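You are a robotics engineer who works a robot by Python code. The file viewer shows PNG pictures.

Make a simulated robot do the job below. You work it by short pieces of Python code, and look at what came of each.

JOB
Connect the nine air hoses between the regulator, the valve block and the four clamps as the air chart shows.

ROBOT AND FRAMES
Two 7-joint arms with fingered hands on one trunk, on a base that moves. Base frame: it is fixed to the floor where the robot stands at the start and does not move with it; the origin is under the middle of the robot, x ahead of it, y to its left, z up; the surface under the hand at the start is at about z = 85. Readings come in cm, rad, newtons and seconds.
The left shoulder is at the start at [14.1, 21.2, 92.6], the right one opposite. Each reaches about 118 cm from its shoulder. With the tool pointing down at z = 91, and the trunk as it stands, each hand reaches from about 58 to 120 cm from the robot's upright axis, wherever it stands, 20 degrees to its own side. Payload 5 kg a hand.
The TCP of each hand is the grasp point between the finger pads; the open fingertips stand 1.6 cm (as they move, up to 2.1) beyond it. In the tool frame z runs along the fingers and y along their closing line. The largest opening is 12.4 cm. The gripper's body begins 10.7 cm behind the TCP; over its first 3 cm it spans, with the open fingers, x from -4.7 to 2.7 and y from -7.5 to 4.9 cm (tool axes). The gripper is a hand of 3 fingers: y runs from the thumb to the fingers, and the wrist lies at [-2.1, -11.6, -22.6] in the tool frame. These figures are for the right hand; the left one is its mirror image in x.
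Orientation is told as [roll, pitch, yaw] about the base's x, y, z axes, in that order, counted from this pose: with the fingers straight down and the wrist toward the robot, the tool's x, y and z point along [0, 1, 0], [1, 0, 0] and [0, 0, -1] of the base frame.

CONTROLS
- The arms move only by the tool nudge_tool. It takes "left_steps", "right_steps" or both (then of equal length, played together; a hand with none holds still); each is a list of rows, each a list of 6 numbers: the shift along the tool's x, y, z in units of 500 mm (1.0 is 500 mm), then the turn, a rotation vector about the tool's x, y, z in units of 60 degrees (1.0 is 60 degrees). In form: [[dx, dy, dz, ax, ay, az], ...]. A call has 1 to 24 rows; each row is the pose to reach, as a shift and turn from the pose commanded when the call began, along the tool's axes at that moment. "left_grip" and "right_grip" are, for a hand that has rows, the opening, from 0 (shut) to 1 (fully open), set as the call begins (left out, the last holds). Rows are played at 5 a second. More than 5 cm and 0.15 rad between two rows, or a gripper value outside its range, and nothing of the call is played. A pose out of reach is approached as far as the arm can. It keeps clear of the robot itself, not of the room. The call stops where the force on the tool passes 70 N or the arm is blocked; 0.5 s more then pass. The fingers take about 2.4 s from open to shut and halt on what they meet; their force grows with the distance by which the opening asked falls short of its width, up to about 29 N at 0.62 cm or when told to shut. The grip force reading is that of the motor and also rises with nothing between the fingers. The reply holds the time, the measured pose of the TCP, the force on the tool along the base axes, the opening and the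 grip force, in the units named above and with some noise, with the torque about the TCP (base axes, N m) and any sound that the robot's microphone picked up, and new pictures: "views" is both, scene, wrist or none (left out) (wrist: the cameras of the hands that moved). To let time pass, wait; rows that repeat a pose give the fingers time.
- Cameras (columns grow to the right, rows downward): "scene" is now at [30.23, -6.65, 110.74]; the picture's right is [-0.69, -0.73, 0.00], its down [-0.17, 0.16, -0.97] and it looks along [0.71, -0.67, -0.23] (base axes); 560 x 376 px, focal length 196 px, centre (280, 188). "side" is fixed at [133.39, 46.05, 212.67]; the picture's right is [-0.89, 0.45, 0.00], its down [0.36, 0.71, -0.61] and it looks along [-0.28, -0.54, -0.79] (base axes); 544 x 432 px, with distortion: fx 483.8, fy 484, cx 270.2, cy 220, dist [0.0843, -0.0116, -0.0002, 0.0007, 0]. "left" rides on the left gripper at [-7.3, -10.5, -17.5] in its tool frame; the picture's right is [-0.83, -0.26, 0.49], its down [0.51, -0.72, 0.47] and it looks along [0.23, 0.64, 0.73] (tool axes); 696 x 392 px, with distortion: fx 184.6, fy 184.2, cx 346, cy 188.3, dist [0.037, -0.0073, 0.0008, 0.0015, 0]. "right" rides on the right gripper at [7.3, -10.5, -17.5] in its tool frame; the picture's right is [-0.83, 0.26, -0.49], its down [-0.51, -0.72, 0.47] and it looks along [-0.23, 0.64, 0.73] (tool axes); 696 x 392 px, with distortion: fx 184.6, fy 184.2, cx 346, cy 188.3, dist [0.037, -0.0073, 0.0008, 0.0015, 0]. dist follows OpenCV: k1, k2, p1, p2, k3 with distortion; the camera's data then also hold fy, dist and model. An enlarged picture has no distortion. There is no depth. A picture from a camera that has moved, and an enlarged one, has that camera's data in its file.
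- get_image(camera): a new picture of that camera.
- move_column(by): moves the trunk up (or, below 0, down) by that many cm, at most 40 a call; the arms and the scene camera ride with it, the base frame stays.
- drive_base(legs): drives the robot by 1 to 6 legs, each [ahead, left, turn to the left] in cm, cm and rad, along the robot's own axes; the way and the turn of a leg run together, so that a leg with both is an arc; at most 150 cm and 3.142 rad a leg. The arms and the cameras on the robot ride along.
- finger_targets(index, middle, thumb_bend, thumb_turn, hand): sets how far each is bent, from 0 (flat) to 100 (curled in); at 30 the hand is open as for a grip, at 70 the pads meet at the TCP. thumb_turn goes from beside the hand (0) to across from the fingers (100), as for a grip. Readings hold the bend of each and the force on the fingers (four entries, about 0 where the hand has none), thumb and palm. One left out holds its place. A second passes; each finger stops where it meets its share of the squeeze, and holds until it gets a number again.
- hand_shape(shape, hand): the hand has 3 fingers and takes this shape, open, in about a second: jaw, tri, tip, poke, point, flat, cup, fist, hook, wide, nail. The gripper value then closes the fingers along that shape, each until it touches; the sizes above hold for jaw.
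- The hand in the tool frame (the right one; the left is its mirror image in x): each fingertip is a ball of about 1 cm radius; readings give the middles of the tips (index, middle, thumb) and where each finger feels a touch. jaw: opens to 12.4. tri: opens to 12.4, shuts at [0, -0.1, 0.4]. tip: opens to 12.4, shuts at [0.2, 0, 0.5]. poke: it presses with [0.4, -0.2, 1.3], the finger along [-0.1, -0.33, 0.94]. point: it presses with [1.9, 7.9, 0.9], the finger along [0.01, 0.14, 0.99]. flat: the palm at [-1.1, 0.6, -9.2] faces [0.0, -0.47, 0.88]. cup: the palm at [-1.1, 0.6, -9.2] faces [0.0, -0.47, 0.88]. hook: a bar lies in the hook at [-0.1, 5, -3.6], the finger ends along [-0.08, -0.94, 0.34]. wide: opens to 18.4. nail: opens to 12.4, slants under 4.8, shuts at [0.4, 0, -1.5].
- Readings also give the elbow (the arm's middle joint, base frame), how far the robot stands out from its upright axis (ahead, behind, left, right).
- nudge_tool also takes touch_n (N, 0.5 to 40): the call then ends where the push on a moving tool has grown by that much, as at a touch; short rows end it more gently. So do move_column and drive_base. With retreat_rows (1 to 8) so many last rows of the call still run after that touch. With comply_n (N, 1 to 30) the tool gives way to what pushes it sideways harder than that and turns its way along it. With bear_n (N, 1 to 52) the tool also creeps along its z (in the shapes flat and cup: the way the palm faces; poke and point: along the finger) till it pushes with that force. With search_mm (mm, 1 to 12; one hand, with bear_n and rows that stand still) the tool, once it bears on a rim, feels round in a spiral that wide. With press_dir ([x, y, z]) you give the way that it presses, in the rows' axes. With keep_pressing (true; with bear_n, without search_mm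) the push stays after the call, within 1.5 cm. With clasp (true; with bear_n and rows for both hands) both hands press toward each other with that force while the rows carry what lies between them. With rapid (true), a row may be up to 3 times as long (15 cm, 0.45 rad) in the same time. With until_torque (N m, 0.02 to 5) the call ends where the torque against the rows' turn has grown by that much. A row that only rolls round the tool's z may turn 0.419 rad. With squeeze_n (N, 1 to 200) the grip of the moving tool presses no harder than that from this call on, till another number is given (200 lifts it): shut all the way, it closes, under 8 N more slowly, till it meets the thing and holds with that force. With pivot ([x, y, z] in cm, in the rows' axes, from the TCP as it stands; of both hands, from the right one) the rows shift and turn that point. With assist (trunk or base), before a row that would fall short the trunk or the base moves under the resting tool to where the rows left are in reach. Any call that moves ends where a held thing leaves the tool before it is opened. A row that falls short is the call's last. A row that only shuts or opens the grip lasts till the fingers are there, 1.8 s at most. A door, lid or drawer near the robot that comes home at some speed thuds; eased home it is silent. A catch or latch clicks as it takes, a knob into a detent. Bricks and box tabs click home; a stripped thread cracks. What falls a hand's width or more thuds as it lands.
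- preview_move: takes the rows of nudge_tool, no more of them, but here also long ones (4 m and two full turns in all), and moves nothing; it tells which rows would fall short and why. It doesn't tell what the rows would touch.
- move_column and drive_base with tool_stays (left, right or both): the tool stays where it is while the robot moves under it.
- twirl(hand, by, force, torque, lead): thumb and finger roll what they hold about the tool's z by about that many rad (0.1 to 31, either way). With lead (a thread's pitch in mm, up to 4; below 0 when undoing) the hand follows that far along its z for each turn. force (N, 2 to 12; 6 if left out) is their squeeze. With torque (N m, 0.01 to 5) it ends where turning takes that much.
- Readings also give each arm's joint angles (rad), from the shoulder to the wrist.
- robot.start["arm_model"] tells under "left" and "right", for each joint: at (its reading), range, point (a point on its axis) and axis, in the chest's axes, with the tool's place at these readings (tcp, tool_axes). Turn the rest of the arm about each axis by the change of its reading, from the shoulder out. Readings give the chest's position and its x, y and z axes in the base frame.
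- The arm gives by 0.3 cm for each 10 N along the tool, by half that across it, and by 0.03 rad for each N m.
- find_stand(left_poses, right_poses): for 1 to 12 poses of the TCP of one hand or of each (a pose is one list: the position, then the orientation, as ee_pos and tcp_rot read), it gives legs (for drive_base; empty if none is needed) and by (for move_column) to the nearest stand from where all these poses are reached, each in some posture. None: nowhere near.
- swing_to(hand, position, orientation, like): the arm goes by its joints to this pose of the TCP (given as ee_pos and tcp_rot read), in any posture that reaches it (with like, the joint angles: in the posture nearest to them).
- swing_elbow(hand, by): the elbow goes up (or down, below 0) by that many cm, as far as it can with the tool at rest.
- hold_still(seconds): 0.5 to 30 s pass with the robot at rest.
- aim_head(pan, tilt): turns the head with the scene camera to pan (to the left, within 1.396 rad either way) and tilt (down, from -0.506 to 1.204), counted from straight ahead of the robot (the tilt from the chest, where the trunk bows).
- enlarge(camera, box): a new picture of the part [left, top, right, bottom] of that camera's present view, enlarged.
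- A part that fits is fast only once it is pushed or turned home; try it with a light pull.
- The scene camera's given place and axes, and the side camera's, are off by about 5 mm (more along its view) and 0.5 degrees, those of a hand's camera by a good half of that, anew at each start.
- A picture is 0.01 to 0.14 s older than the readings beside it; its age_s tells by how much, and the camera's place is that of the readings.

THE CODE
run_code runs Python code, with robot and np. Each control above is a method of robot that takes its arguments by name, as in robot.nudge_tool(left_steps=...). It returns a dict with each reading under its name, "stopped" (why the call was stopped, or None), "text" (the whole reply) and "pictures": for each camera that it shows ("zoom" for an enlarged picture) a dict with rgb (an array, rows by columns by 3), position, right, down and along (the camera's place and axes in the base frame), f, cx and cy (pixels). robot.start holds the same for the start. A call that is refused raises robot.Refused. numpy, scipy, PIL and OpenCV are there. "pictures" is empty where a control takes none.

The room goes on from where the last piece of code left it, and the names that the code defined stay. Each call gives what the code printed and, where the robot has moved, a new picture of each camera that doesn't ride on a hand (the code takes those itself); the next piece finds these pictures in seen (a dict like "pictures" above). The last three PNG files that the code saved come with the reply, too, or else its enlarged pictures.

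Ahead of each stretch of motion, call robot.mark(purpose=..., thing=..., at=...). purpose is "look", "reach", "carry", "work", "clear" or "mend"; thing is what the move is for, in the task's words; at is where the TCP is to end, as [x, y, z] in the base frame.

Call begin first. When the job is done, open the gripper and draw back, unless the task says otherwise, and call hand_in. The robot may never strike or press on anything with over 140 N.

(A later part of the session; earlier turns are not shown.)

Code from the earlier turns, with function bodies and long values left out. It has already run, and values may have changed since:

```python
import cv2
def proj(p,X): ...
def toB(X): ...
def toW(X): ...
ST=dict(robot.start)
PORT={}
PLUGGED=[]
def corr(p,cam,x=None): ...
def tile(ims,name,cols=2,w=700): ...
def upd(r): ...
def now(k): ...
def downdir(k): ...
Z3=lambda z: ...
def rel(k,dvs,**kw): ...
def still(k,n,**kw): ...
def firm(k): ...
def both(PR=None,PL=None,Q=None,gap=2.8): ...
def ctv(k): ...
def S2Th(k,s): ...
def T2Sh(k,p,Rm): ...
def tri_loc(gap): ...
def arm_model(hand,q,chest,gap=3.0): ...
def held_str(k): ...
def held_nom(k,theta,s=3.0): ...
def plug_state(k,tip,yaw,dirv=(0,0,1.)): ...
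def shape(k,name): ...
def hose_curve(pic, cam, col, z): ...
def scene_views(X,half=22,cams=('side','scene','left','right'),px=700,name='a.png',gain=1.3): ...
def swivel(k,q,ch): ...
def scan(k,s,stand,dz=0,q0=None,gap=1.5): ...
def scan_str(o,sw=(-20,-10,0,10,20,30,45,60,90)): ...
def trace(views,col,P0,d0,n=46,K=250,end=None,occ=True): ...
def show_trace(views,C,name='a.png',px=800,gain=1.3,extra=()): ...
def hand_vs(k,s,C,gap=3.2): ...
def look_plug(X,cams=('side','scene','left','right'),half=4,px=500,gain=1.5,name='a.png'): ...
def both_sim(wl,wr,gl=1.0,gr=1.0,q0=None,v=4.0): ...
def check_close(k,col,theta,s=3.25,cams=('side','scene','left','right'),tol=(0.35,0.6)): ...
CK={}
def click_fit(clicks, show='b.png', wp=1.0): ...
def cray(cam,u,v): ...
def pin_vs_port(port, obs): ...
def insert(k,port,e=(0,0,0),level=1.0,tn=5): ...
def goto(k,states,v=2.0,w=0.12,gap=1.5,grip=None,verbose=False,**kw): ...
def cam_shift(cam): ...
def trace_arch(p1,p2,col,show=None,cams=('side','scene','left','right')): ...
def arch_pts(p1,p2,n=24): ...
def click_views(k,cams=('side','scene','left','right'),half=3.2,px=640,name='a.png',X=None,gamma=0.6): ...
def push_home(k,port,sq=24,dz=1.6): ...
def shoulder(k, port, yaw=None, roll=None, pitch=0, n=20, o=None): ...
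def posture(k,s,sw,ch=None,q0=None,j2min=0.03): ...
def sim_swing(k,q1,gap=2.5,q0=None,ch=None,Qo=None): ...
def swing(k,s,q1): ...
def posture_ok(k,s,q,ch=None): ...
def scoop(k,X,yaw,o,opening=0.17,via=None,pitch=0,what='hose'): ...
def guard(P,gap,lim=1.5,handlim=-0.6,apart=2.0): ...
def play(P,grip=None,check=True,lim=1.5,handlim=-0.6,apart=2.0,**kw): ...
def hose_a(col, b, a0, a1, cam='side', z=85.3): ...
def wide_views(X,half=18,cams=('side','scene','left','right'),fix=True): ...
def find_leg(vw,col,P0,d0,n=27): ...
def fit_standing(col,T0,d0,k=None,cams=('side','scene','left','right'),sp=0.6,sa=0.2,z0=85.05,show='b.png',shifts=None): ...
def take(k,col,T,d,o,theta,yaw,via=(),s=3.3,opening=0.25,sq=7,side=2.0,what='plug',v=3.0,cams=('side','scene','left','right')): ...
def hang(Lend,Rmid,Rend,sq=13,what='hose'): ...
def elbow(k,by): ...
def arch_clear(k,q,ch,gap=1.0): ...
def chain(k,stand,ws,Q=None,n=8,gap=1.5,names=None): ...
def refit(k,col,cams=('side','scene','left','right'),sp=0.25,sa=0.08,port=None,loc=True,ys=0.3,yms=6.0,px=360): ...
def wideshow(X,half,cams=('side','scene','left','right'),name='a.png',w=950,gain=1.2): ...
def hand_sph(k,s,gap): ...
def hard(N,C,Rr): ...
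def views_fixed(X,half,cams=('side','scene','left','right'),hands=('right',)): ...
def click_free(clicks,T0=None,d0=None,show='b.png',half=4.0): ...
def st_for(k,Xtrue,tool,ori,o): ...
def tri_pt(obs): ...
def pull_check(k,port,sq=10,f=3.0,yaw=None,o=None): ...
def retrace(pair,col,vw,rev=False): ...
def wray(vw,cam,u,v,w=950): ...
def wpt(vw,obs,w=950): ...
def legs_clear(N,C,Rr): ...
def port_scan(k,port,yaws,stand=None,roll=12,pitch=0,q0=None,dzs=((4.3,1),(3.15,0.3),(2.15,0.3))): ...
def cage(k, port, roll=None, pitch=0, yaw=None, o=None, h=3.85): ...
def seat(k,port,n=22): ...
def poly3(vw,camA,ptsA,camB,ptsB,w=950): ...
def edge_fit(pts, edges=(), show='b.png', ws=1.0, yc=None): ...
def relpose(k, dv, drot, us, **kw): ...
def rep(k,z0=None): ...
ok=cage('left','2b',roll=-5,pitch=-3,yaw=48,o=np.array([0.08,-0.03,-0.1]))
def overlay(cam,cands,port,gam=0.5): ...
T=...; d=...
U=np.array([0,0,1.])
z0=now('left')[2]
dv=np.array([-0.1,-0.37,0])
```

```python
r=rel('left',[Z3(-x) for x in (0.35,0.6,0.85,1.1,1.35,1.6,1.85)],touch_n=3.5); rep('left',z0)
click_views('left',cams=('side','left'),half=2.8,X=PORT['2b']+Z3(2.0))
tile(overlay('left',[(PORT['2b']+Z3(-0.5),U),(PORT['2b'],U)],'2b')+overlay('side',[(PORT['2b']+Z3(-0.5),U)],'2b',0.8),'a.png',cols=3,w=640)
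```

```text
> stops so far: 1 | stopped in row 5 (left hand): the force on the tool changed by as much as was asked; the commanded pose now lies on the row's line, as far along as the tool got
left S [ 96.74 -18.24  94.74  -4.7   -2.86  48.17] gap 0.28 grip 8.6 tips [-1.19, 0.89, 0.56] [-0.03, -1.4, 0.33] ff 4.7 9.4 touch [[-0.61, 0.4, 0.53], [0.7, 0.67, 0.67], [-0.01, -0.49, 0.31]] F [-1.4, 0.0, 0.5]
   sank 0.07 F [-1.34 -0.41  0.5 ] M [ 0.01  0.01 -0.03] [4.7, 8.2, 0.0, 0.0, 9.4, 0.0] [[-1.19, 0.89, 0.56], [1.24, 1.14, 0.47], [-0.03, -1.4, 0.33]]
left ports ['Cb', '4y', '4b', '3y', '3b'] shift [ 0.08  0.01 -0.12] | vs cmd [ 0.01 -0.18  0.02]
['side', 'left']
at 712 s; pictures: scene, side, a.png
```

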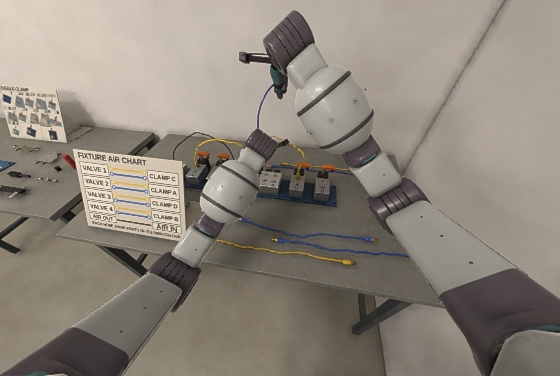

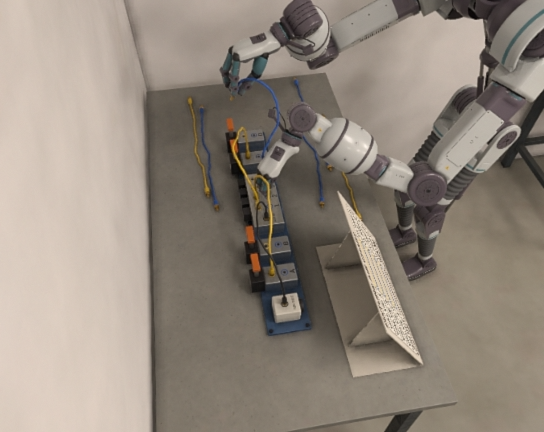

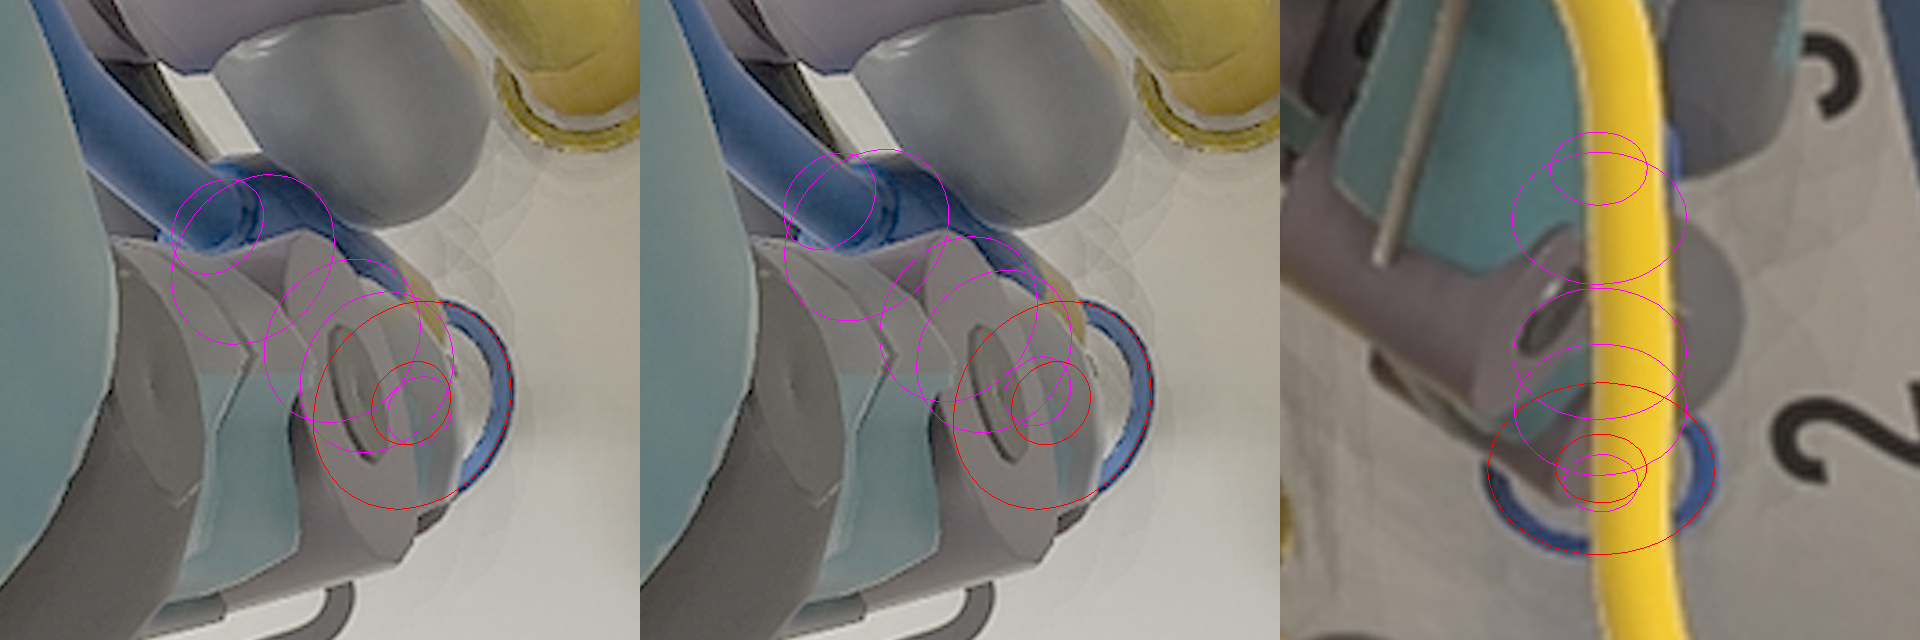

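```python
click_views('left',cams=('side','left','right'),half=3.2,X=PORT['2y']+Z3(1.5))
ims=overlay('left',[(PORT['2y']+Z3(-1.25),U)],'2y')+overlay('side',[(PORT['2y']+Z3(-1.25),U)],'2y',0.8)
click_views('left',cams=('side','left','right'),half=3.2,X=PORT['1y']+Z3(1.5))
ims+=overlay('side',[(PORT['1y']+Z3(-1.25),U)],'1y',0.8)
tile(ims,'a.png',cols=3,w=640)
```

```text
left ports ['Cb', '4y', '4b', '3y', '3b'] shift [ 0.08  0.01 -0.12] | vs cmd [ 0.01 -0.18  0.02]
right ports [] shift [0. 0. 0.] | vs cmd [-0.18 -0.17 -0.31]
['side', 'left', 'right']
left ports ['Cb', '4y', '4b', '3y', '3b'] shift [ 0.08  0.01 -0.12] | vs cmd [ 0.01 -0.18  0.02]
right ports [] shift [0. 0. 0.] | vs cmd [-0.18 -0.17 -0.31]
['side', 'left', 'right']
at 712 s; pictures: a.png
```

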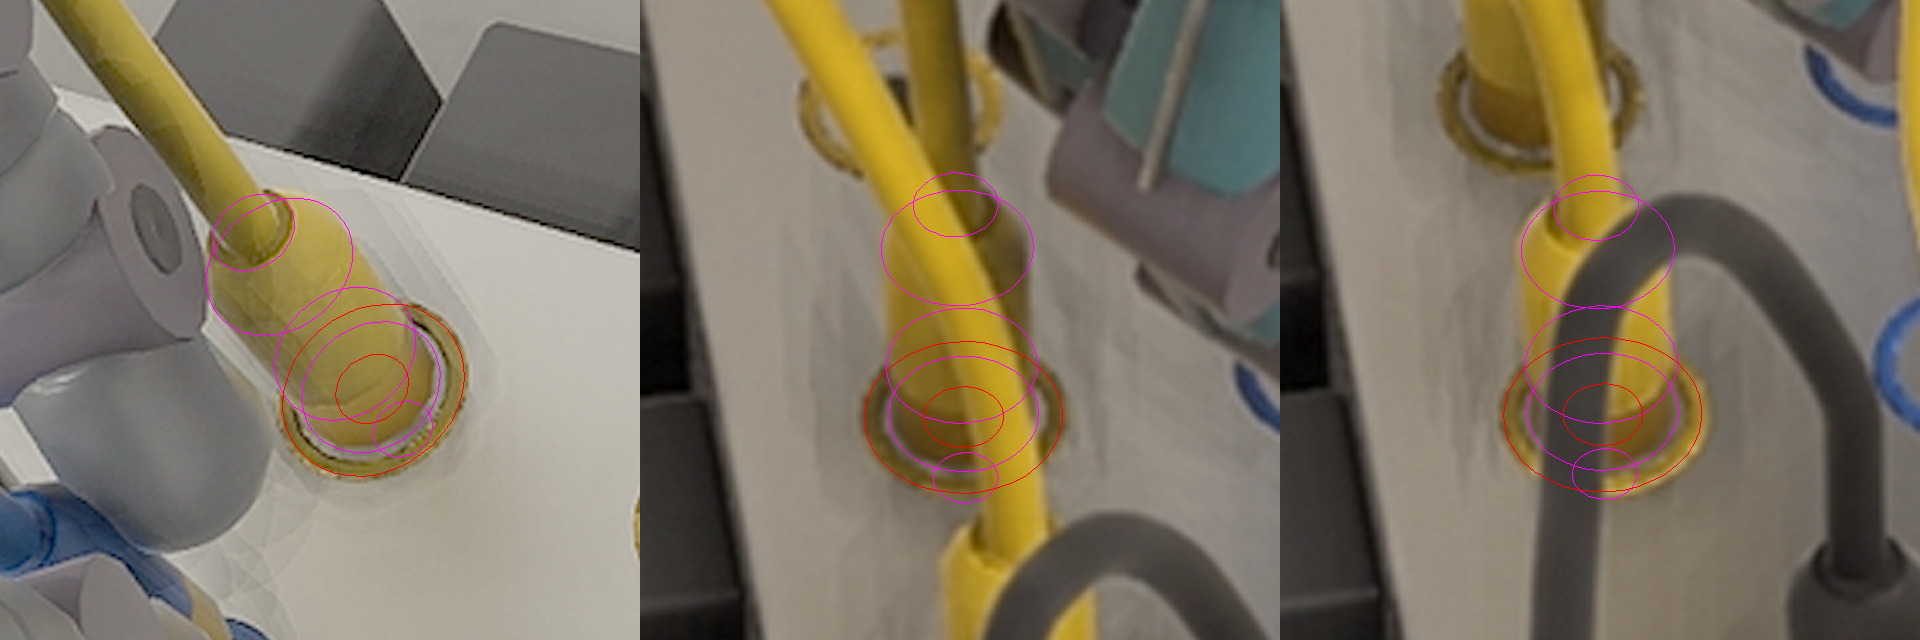

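```python
print([ (k,v) for k,v in ST.items() if 'head' in k])
z=robot.get_image(camera='scene')['pictures']['scene']; print(toB(z['position']),toB(z['along']), np.degrees(np.arctan2(toB(z['along'])[1],toB(z['along'])[0])))
```

```text
[('robot x, y, heading', [7.05, -46.15, -0.121]), ('head pan, tilt', [0.0, 0.798])]
[ 35.67 -39.67 150.53] [ 0.69  0.12 -0.72] 10.101877922430415
at 712 s; pictures: none, as the robot has not moved
```

```python
robot.mark(purpose='look',thing='pin at valve 2 blue port',at=ST['left_ee_pos'])
r=upd(robot.aim_head(pan=-0.65,tilt=0.7))
z=robot.get_image(camera='scene')['pictures']['scene']; print(toB(z['position']))
click_views('left',cams=('scene','left'),half=2.8,X=PORT['2b']+Z3(1.2))
```

```text
[ 35.3  -45.12 151.37]
left ports ['Cb', '4y', '4b', '3y', '3b'] shift [ 0.08  0.01 -0.12] | vs cmd [ 0.03 -0.18  0.03]
scene ports ['Dy', 'Db', 'Cb', 'Ab', '4y', '4b', '3y', '3b'] shift [-0.1  -0.32  0.14]
['scene', 'left']
at 714 s; pictures: scene, side, a.png
```

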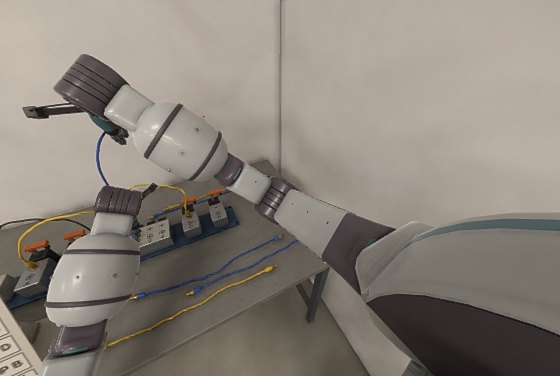

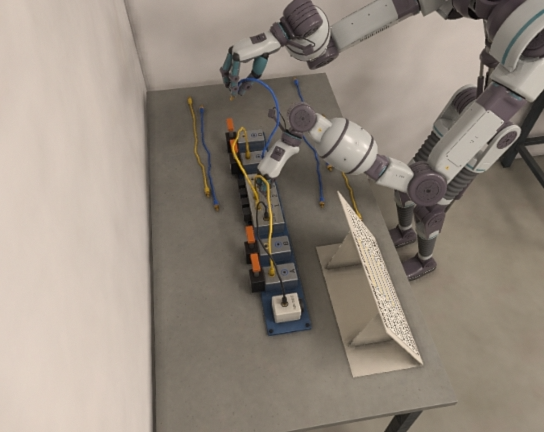

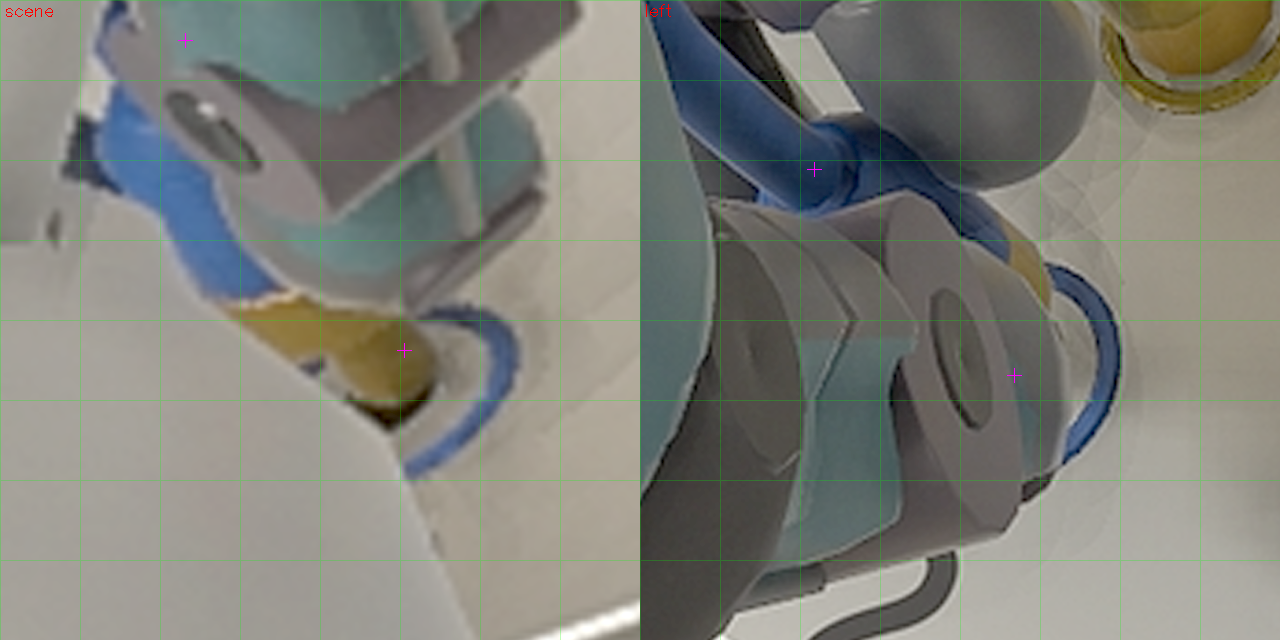

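```python
tile(overlay('scene',[(PORT['2b']+Z3(-0.5),U),(PORT['2b'],U),(PORT['2b']+np.array([0.25,0,-0.05]),U)],'2b',0.8),'a.png',cols=3,w=640)
z,uv,sc,px=CK['scene']; c=corr(z,'scene'); f=lambda X:(proj(c,toW(X))[0]-uv)*sc+px/2
print(f(PORT['2b']),[np.round(f(PORT['2b']+e)-f(PORT['2b'])) for e in np.eye(3)])
```

```text
[384.74 401.45] [array([  4., -84.]), array([-130.,   45.]), array([-54., -68.])]
at 714 s; pictures: a.png
```

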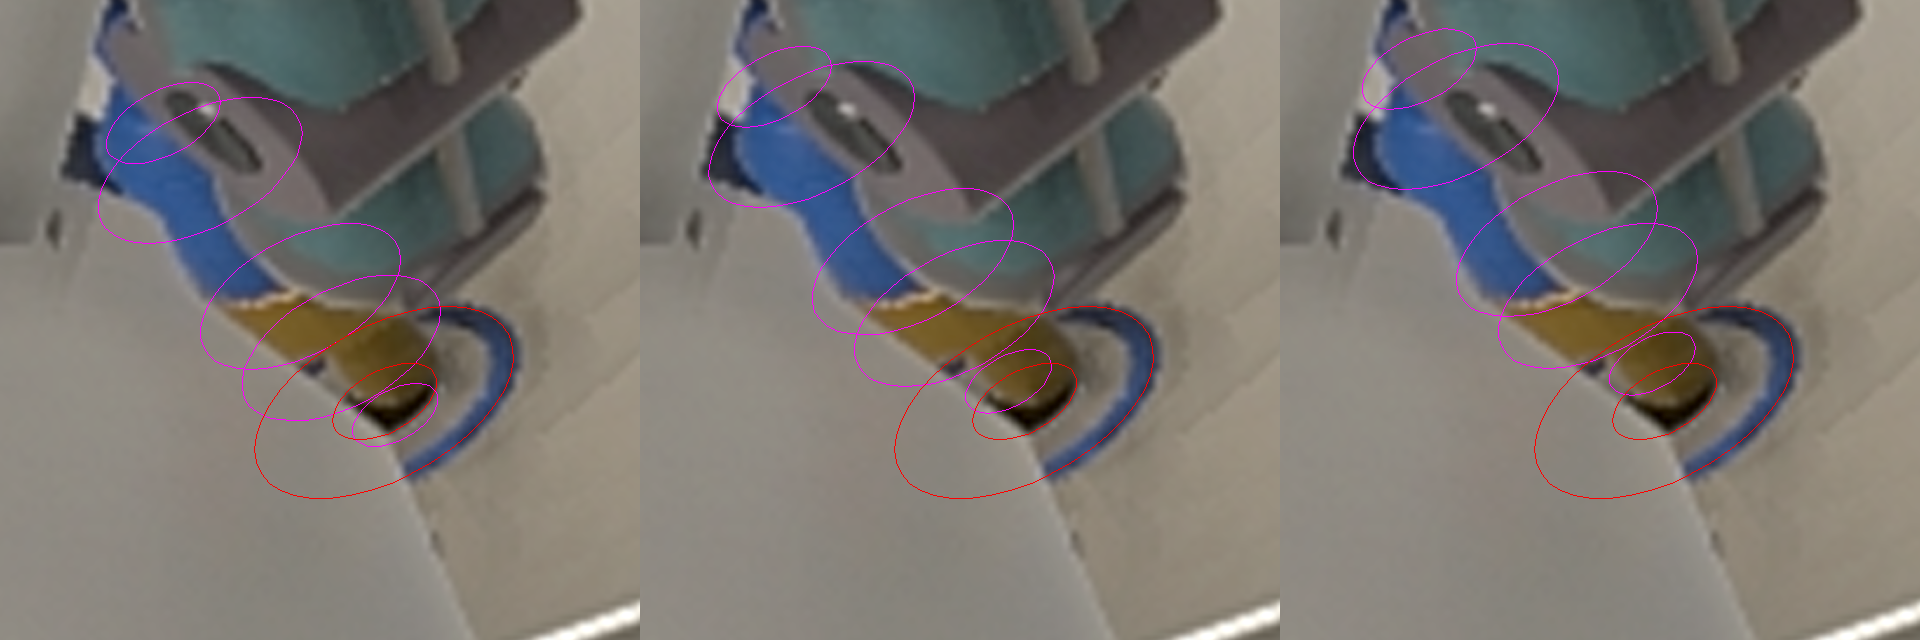

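```python
robot.mark(purpose='work',thing='plug into port 2b',at=toW(PORT['2b']+Z3(3.2)).tolist())
dv=np.array([-0.15,0.16,0])
r=rel('left',[Z3(0.3)+0.6*dv,Z3(0.35)+dv,Z3(0.2)+dv]+[dv+Z3(-x) for x in (0.05,0.3,0.55,0.8,1.05)],touch_n=4.5); rep('left',z0)
click_views('left',cams=('scene','left'),half=2.8,X=PORT['2b']+Z3(1.2))
tile(overlay('scene',[(PORT['2b']+Z3(-0.5),U),(PORT['2b'],U)],'2b',0.8)+overlay('left',[(PORT['2b']+Z3(-0.5),U)],'2b'),'a.png',cols=3,w=640)
```

```text
> stops so far: 1 | stopped in row 7 (left hand): the force on the tool changed by as much as was asked; the commanded pose now lies on the row's line, as far along as the tool got
left S [ 96.71 -18.02  94.71  -4.7   -2.75  48.23] gap 0.19 grip 9.5 tips [-1.33, 0.91, 0.57] [-0.11, -1.28, 0.41] ff 4.6 10.1 touch [[-0.54, 0.48, 0.38], [0.63, 0.7, 0.66], [0.0, -0.51, 0.38]] F [-0.1, -1.0, -0.8]
   sank 0.09 F [ 0.2  -0.99 -0.8 ] M [-0.01 -0.03 -0.01] [4.6, 7.9, 0.0, 0.1, 10.1, 0.1] [[-1.33, 0.91, 0.57], [1.19, 1.17, 0.62], [-0.11, -1.28, 0.41]]
left ports ['Cb', '4y', '4b', '3y', '3b'] shift [ 0.13 -0.05 -0.17] | vs cmd [-0.08 -0.23 -0.03]
scene ports ['Dy', 'Db', 'Cb', 'Ab', '4y', '4b', '3y', '3b'] shift [-0.08 -0.31  0.13]
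['scene', 'left']
at 716 s; pictures: scene, side, a.png
```

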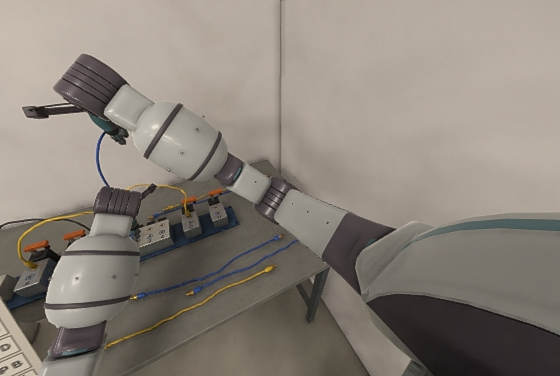

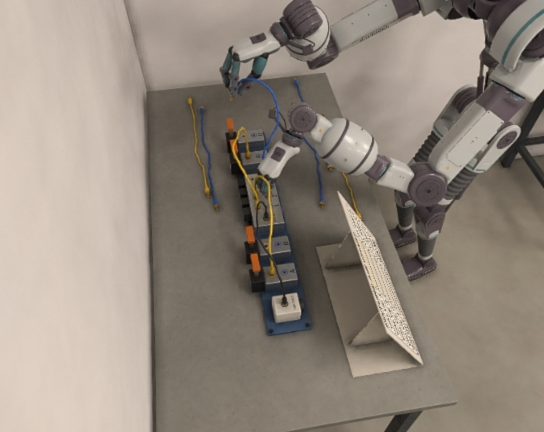

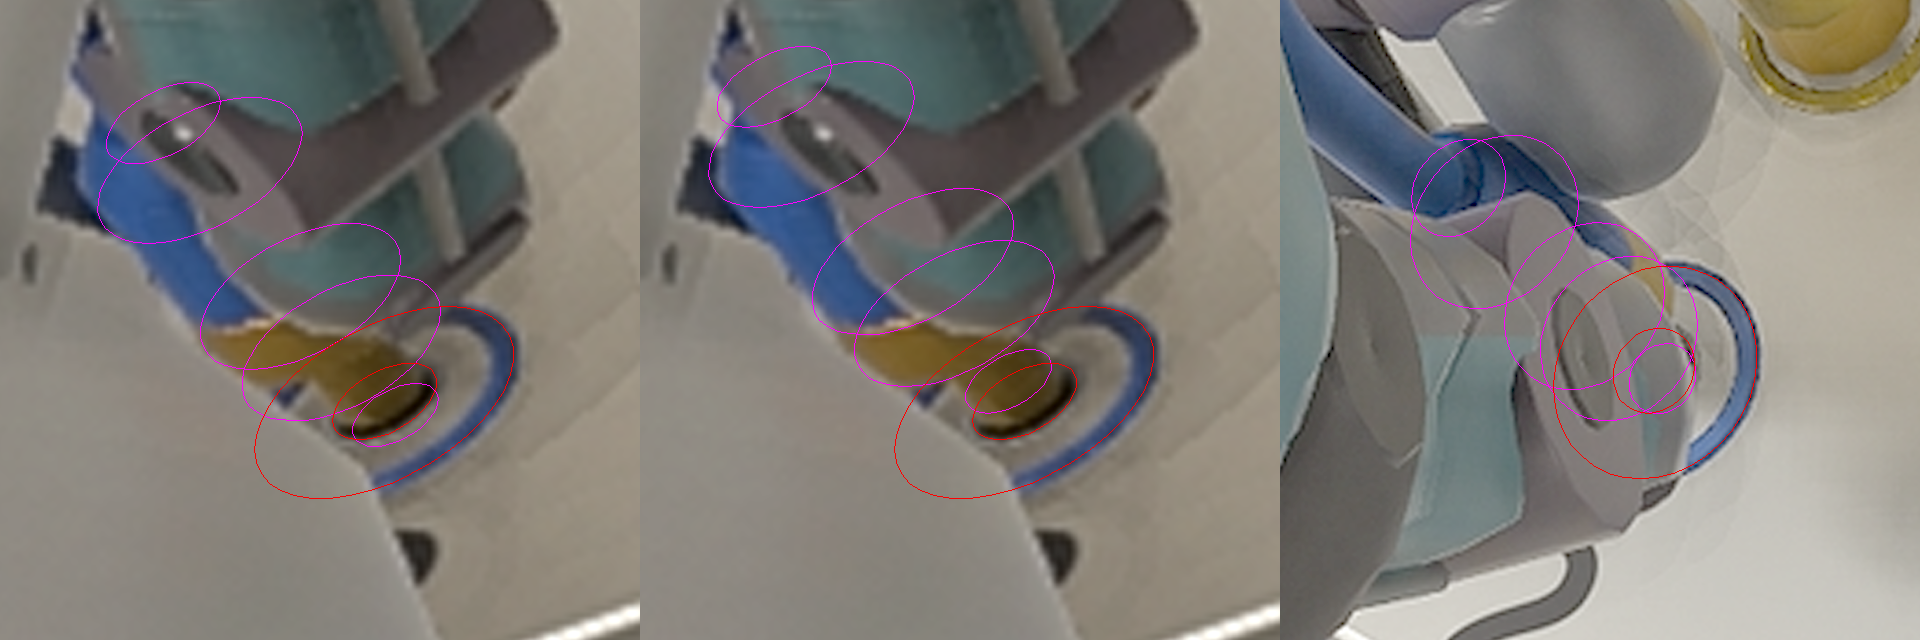

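```python
r=relpose('left',[0.03,0,0],[0,0,0],(1,1,1,1),bear_n=7,press_dir=downdir('left')); rep('left',z0)
click_views('left',cams=('scene','left'),half=2.8,X=PORT['2b']+Z3(1.2))
tile(overlay('scene',[(PORT['2b']+Z3(-0.5),U),(PORT['2b'],U)],'2b',0.8)+overlay('left',[(PORT['2b']+Z3(-0.5),U)],'2b'),'a.png',cols=3,w=640)
```

```text
> stops so far: 1
left S [ 96.62 -18.14  94.47  -4.76  -2.81  48.34] gap 0.11 grip 10.7 tips [-1.2, 0.78, 0.55] [-0.11, -1.28, 0.41] ff 5.6 11.4 touch [[-0.63, 0.62, 0.47], [0.7, 0.67, 0.63], [0.0, -0.52, 0.37]] F [-0.82, -0.67, 3.62]
   sank 0.34 F [-0.59 -0.88  3.62] M [ 0.02 -0.    0.  ] [5.6, 7.2, 0.0, 0.0, 11.4, 0.0] [[-1.2, 0.78, 0.55], [1.2, 1.12, 0.55], [-0.11, -1.28, 0.41]]
left ports ['Cb', '4y', '4b', '3y', '3b'] shift [ 0.03 -0.08 -0.09] | vs cmd [ 0.02 -0.15 -0.11]
scene ports ['Dy', 'Db', 'Cb', 'Ab', '4y', '4b', '3y', '3b'] shift [-0.1  -0.31  0.15]
['scene', 'left']
at 717 s; pictures: scene, side, a.png
```

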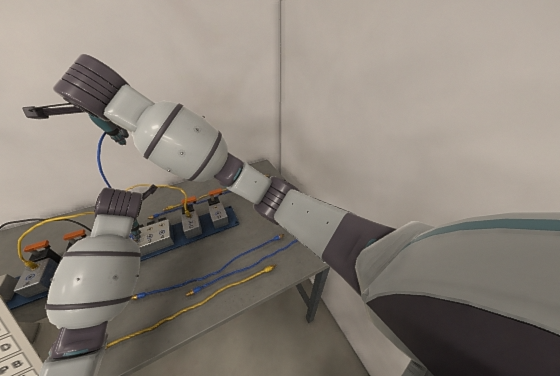

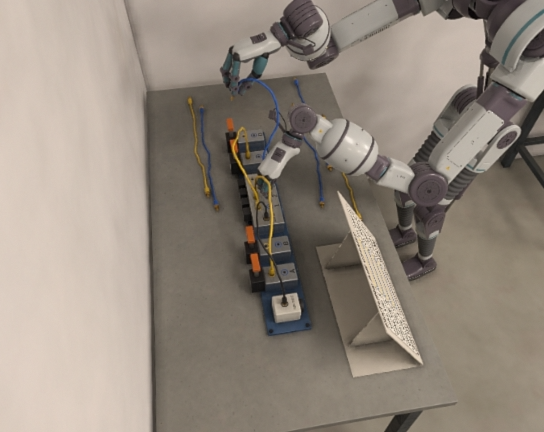

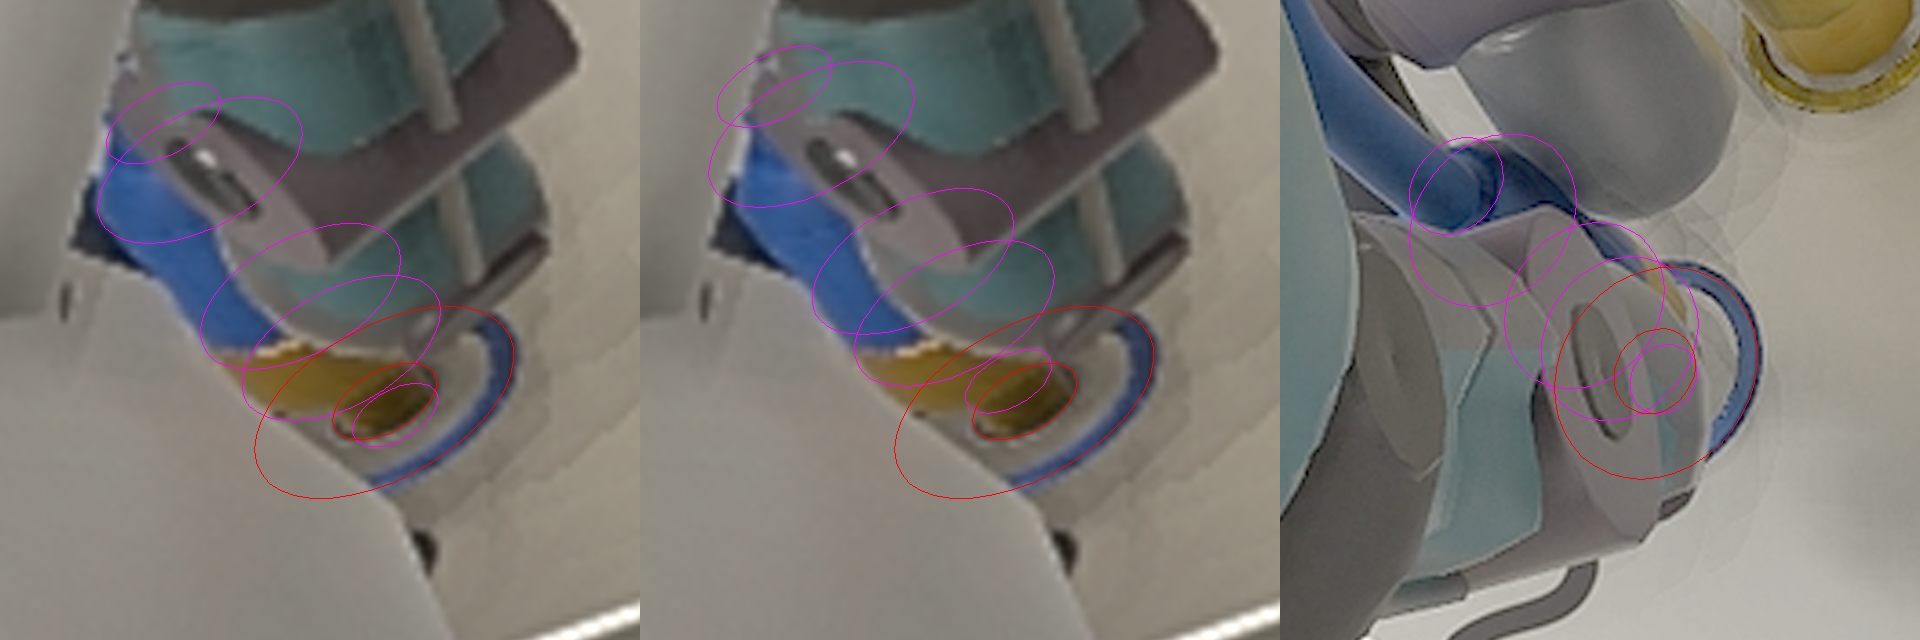

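```python
robot.mark(purpose='work',thing='press the plug home in port 2b',at=toW(PORT['2b']+Z3(2.4)).tolist())
r=relpose('left',[0.03,0.03,0],[0,0,0],(1,1,1,1,1,1),bear_n=21,press_dir=downdir('left'),left_grip=0.0,squeeze_n=13); rep('left',z0)
click_views('left',cams=('scene','left'),half=2.8,X=PORT['2b']+Z3(1.2))
tile(overlay('scene',[(PORT['2b']+Z3(-0.5),U),(PORT['2b']+Z3(-1.25),U)],'2b',0.8)+overlay('left',[(PORT['2b']+Z3(-1.25),U)],'2b'),'a.png',cols=3,w=640)
```

```text
> heard: snap | stops so far: 1
left S [ 96.64 -17.94  93.57  -4.98  -3.21  48.34] gap 0.04 grip 12.9 tips [-1.2, 0.78, 0.55] [-0.11, -1.28, 0.41] ff 9.6 16.6 touch [[-0.59, 0.53, 0.35], [0.67, 0.72, 0.79], [0.0, -0.53, 0.39]] F [-1.19, 0.83, 12.86]
   sank 1.24 F [-1.38  0.44 12.86] M [ 0.07  0.   -0.01] [9.6, 14.6, 0.0, 0.0, 16.6, 0.0] [[-1.2, 0.78, 0.55], [1.18, 1.2, 0.61], [-0.11, -1.28, 0.41]]
left ports ['Cb', '4y', '4b', '3y', '3b'] shift [ 0.09  0.09 -0.08] | vs cmd [ 0.03 -0.28 -0.18]
scene ports ['Dy', 'Db', 'Cb', 'Ab', '4y', '4b', '3y', '3b'] shift [-0.1  -0.3   0.14]
['scene', 'left']
at 718 s; pictures: scene, side, a.png
```

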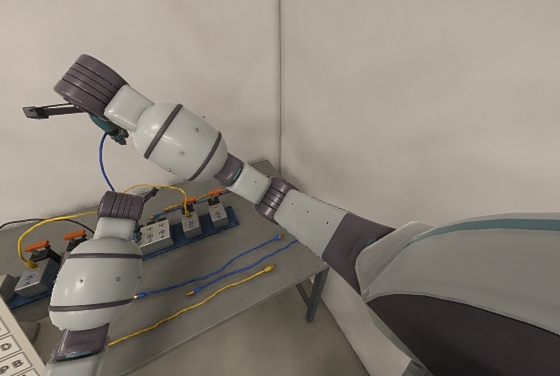

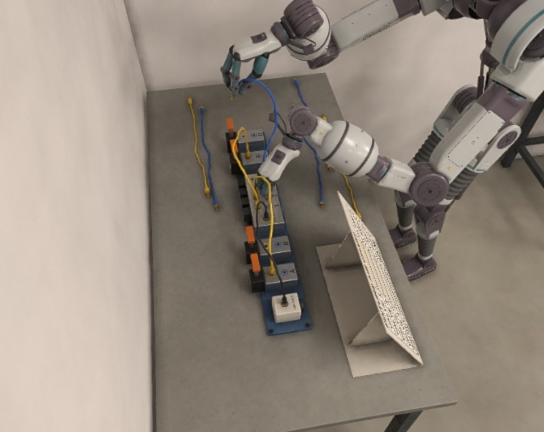

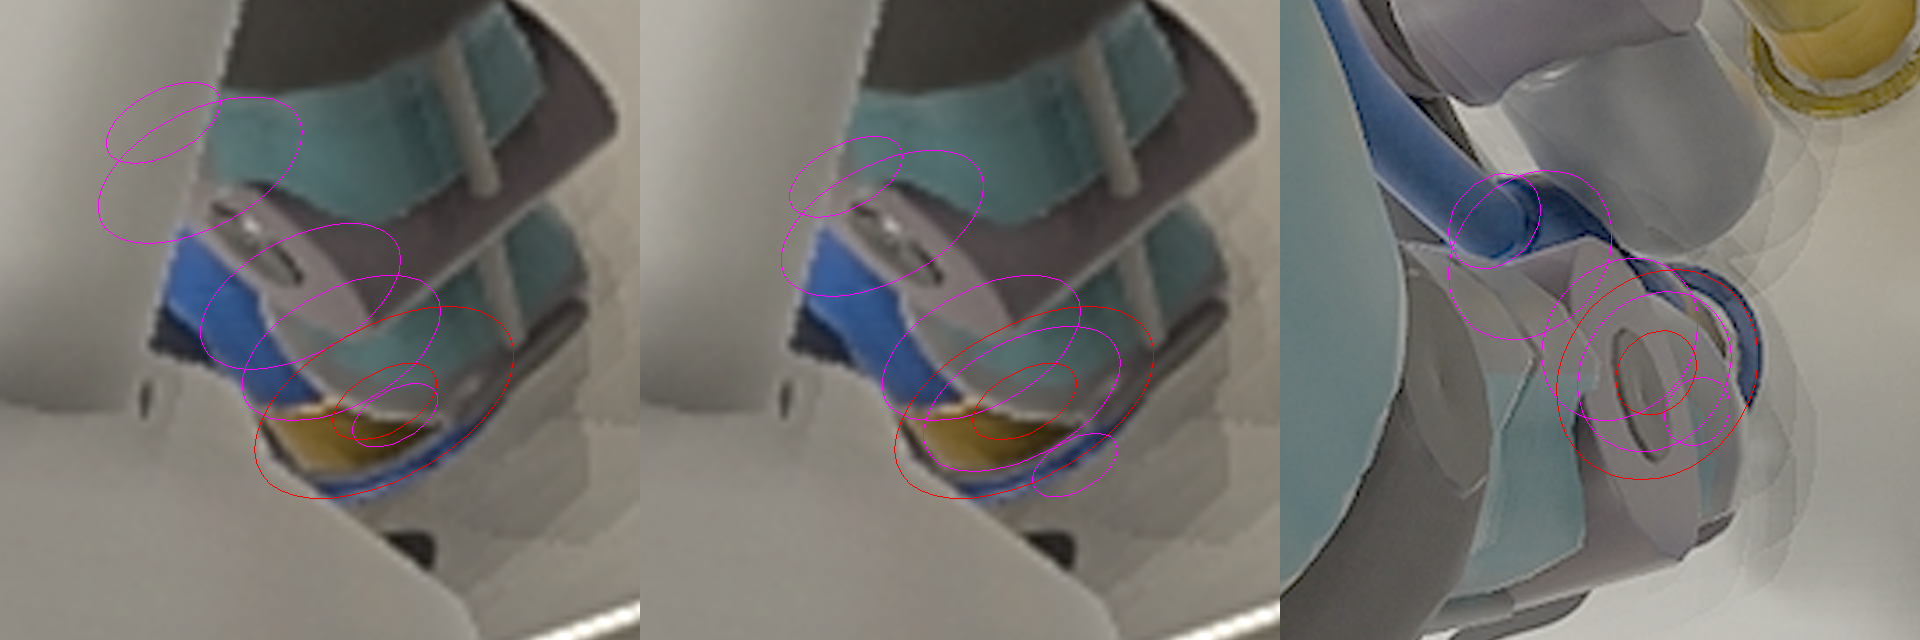

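```python
def tug(k,port,f=3.0):
    robot.mark(purpose='work',thing='light pull on the plug in port '+port,at=toW(PORT[port]+Z3(2.6)).tolist())
    F=ST[k+'_wrist_force'][2]; z0=now(k)[2]
    r=rel(k,[Z3(0.03*F),Z3(0.045*F),Z3(0.045*F)]); rep(k,z0)
    for i in range(3):
        F=ST.get(k+'_mean force',ST[k+'_wrist_force'])[2]
        if F<-2.0: break
        dz=float(np.clip((F+f)*0.045,0.1,0.4)); r=rel(k,[Z3(dz)]*3); rep(k,z0)
    F=ST[k+'_mean force'][2]; rise=now(k)[2]-z0; print('pull %.1f N, hand rose %.2f'%(-F,rise)); return F<-2.0 and rise<0.5
print(ST['left_wrist_force']); ok=tug('left','2b'); print(ok)
click_views('left',cams=('scene','left'),half=2.8,X=PORT['2b']+Z3(1.2))
tile(overlay('scene',[(PORT['2b']+Z3(-1.25),U)],'2b',0.8)+overlay('left',[(PORT['2b']+Z3(-1.25),U)],'2b'),'a.png',cols=2,w=640)
```

```text
[0.6, 0.5, 16.0]
  > stops so far: 1
left S [ 96.57 -18.2   93.63  -4.64  -2.86  48.4 ] gap 0.0 grip 13.5 tips [-1.25, 0.9, 0.55] [-0.11, -1.28, 0.41] ff 8.7 14.9 touch [[-0.54, 0.49, 0.49], [0.63, 0.76, 0.62], [-0.01, -0.49, 0.43]] F [-0.5, -0.5, 2.4]
   sank -0.06 F [-0.33 -0.62  2.4 ] M [0.   0.03 0.01] [8.7, 12.7, 0.0, 0.0, 14.9, 0.1] [[-1.25, 0.9, 0.55], [1.18, 1.2, 0.61], [-0.11, -1.28, 0.41]]
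  > stops so far: 1
left S [ 96.59 -18.18  93.63  -4.64  -2.86  48.4 ] gap 0.02 grip 9.1 tips [-1.35, 0.83, 0.46] [-0.11, -1.28, 0.41] ff 5.3 11.4 touch [[-0.64, 0.51, 0.46], [0.74, 0.7, 0.57], [0.04, -0.49, 0.41]] F [-0.07, -0.4, 1.25]
   sank -0.06 F [ 0.05 -0.4   1.25] M [-0.   -0.02  0.02] [5.3, 8.6, 0.1, 0.0, 11.4, 0.0] [[-1.35, 0.83, 0.46], [1.23, 0.97, 0.6], [-0.11, -1.28, 0.41]]
  > stops so far: 1
left S [ 96.63 -18.19  93.68  -4.76  -2.86  48.23] gap 0.05 grip 13.6 tips [-1.14, 0.76, 0.47] [0.07, -1.28, 0.31] ff 5.9 13.7 touch [[-0.61, 0.49, 0.37], [0.7, 0.67, 0.6], [0.03, -0.51, 0.39]] F [-0.64, -0.35, -4.79]
   sank -0.11 F [-0.51 -0.52 -4.79] M [-0.02 -0.04 -0.02] [5.9, 9.0, 0.1, 0.1, 13.7, 0.1] [[-1.14, 0.76, 0.47], [1.33, 1.08, 0.59], [0.07, -1.28, 0.31]]
pull 4.8 N, hand rose 0.11
True
left ports ['Cb', '4y', '4b', '3y', '3b'] shift [-0.03  0.02 -0.12] | vs cmd [ 0.08 -0.03 -0.17]
scene ports ['Dy', 'Db', 'Cb', 'Ab', '4y', '4b', '3y', '3b'] shift [-0.1  -0.31  0.14]
['scene', 'left']
at 721 s; pictures: scene, side, a.png
```

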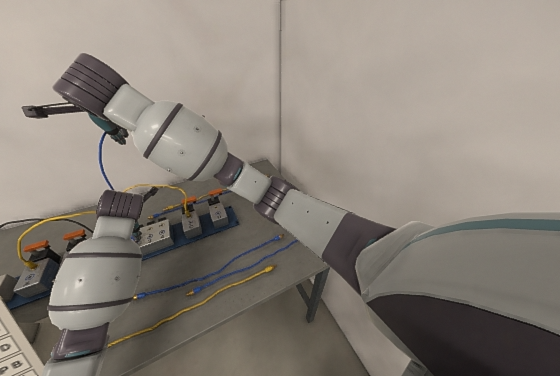

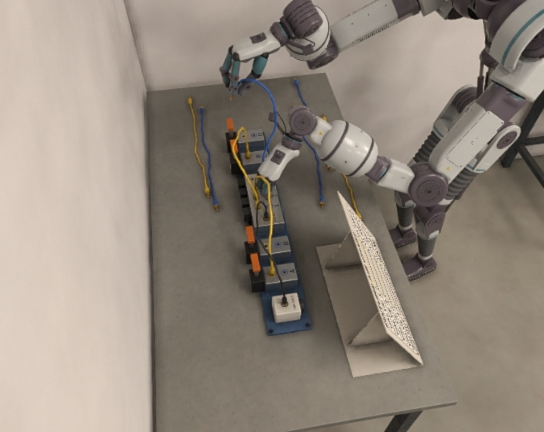

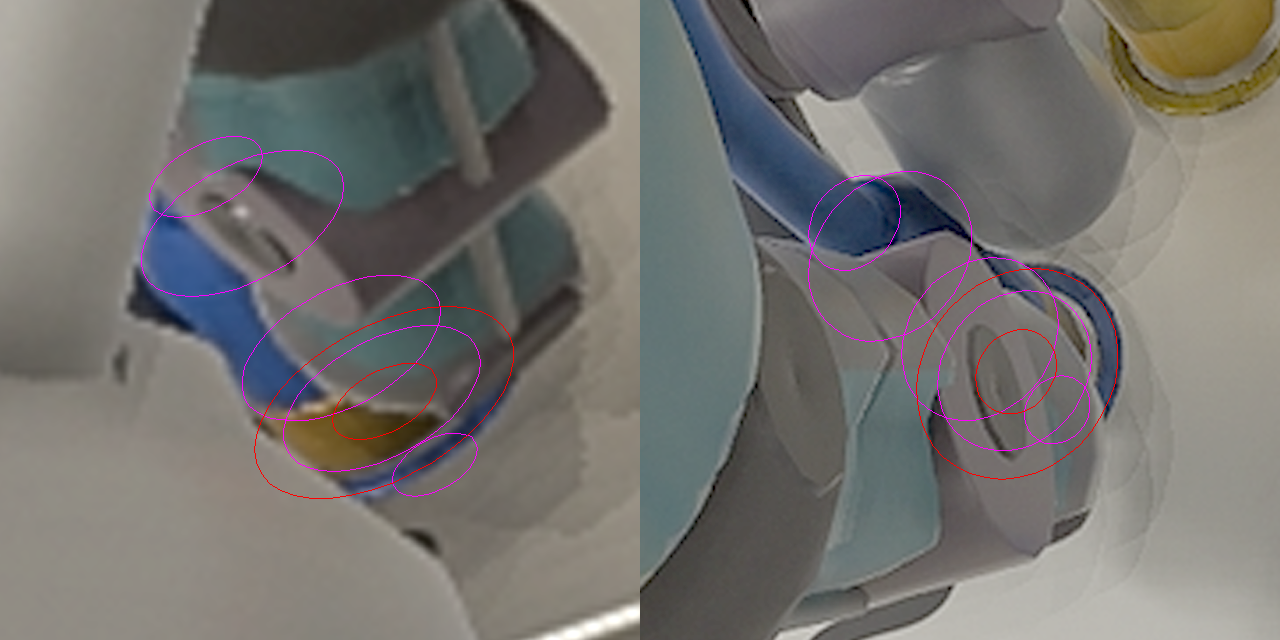

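```python
PLUGGED.append('2b')
robot.mark(purpose='look',thing='blue hose',at=ST['left_ee_pos'])
r=upd(robot.aim_head(pan=0.0,tilt=0.798))
vw=wideshow([97,-22,112],21,cams=('side','scene','left','right'))
```

```text
['side', 'scene', 'left', 'right']
at 722 s; pictures: scene, side, a.png
```

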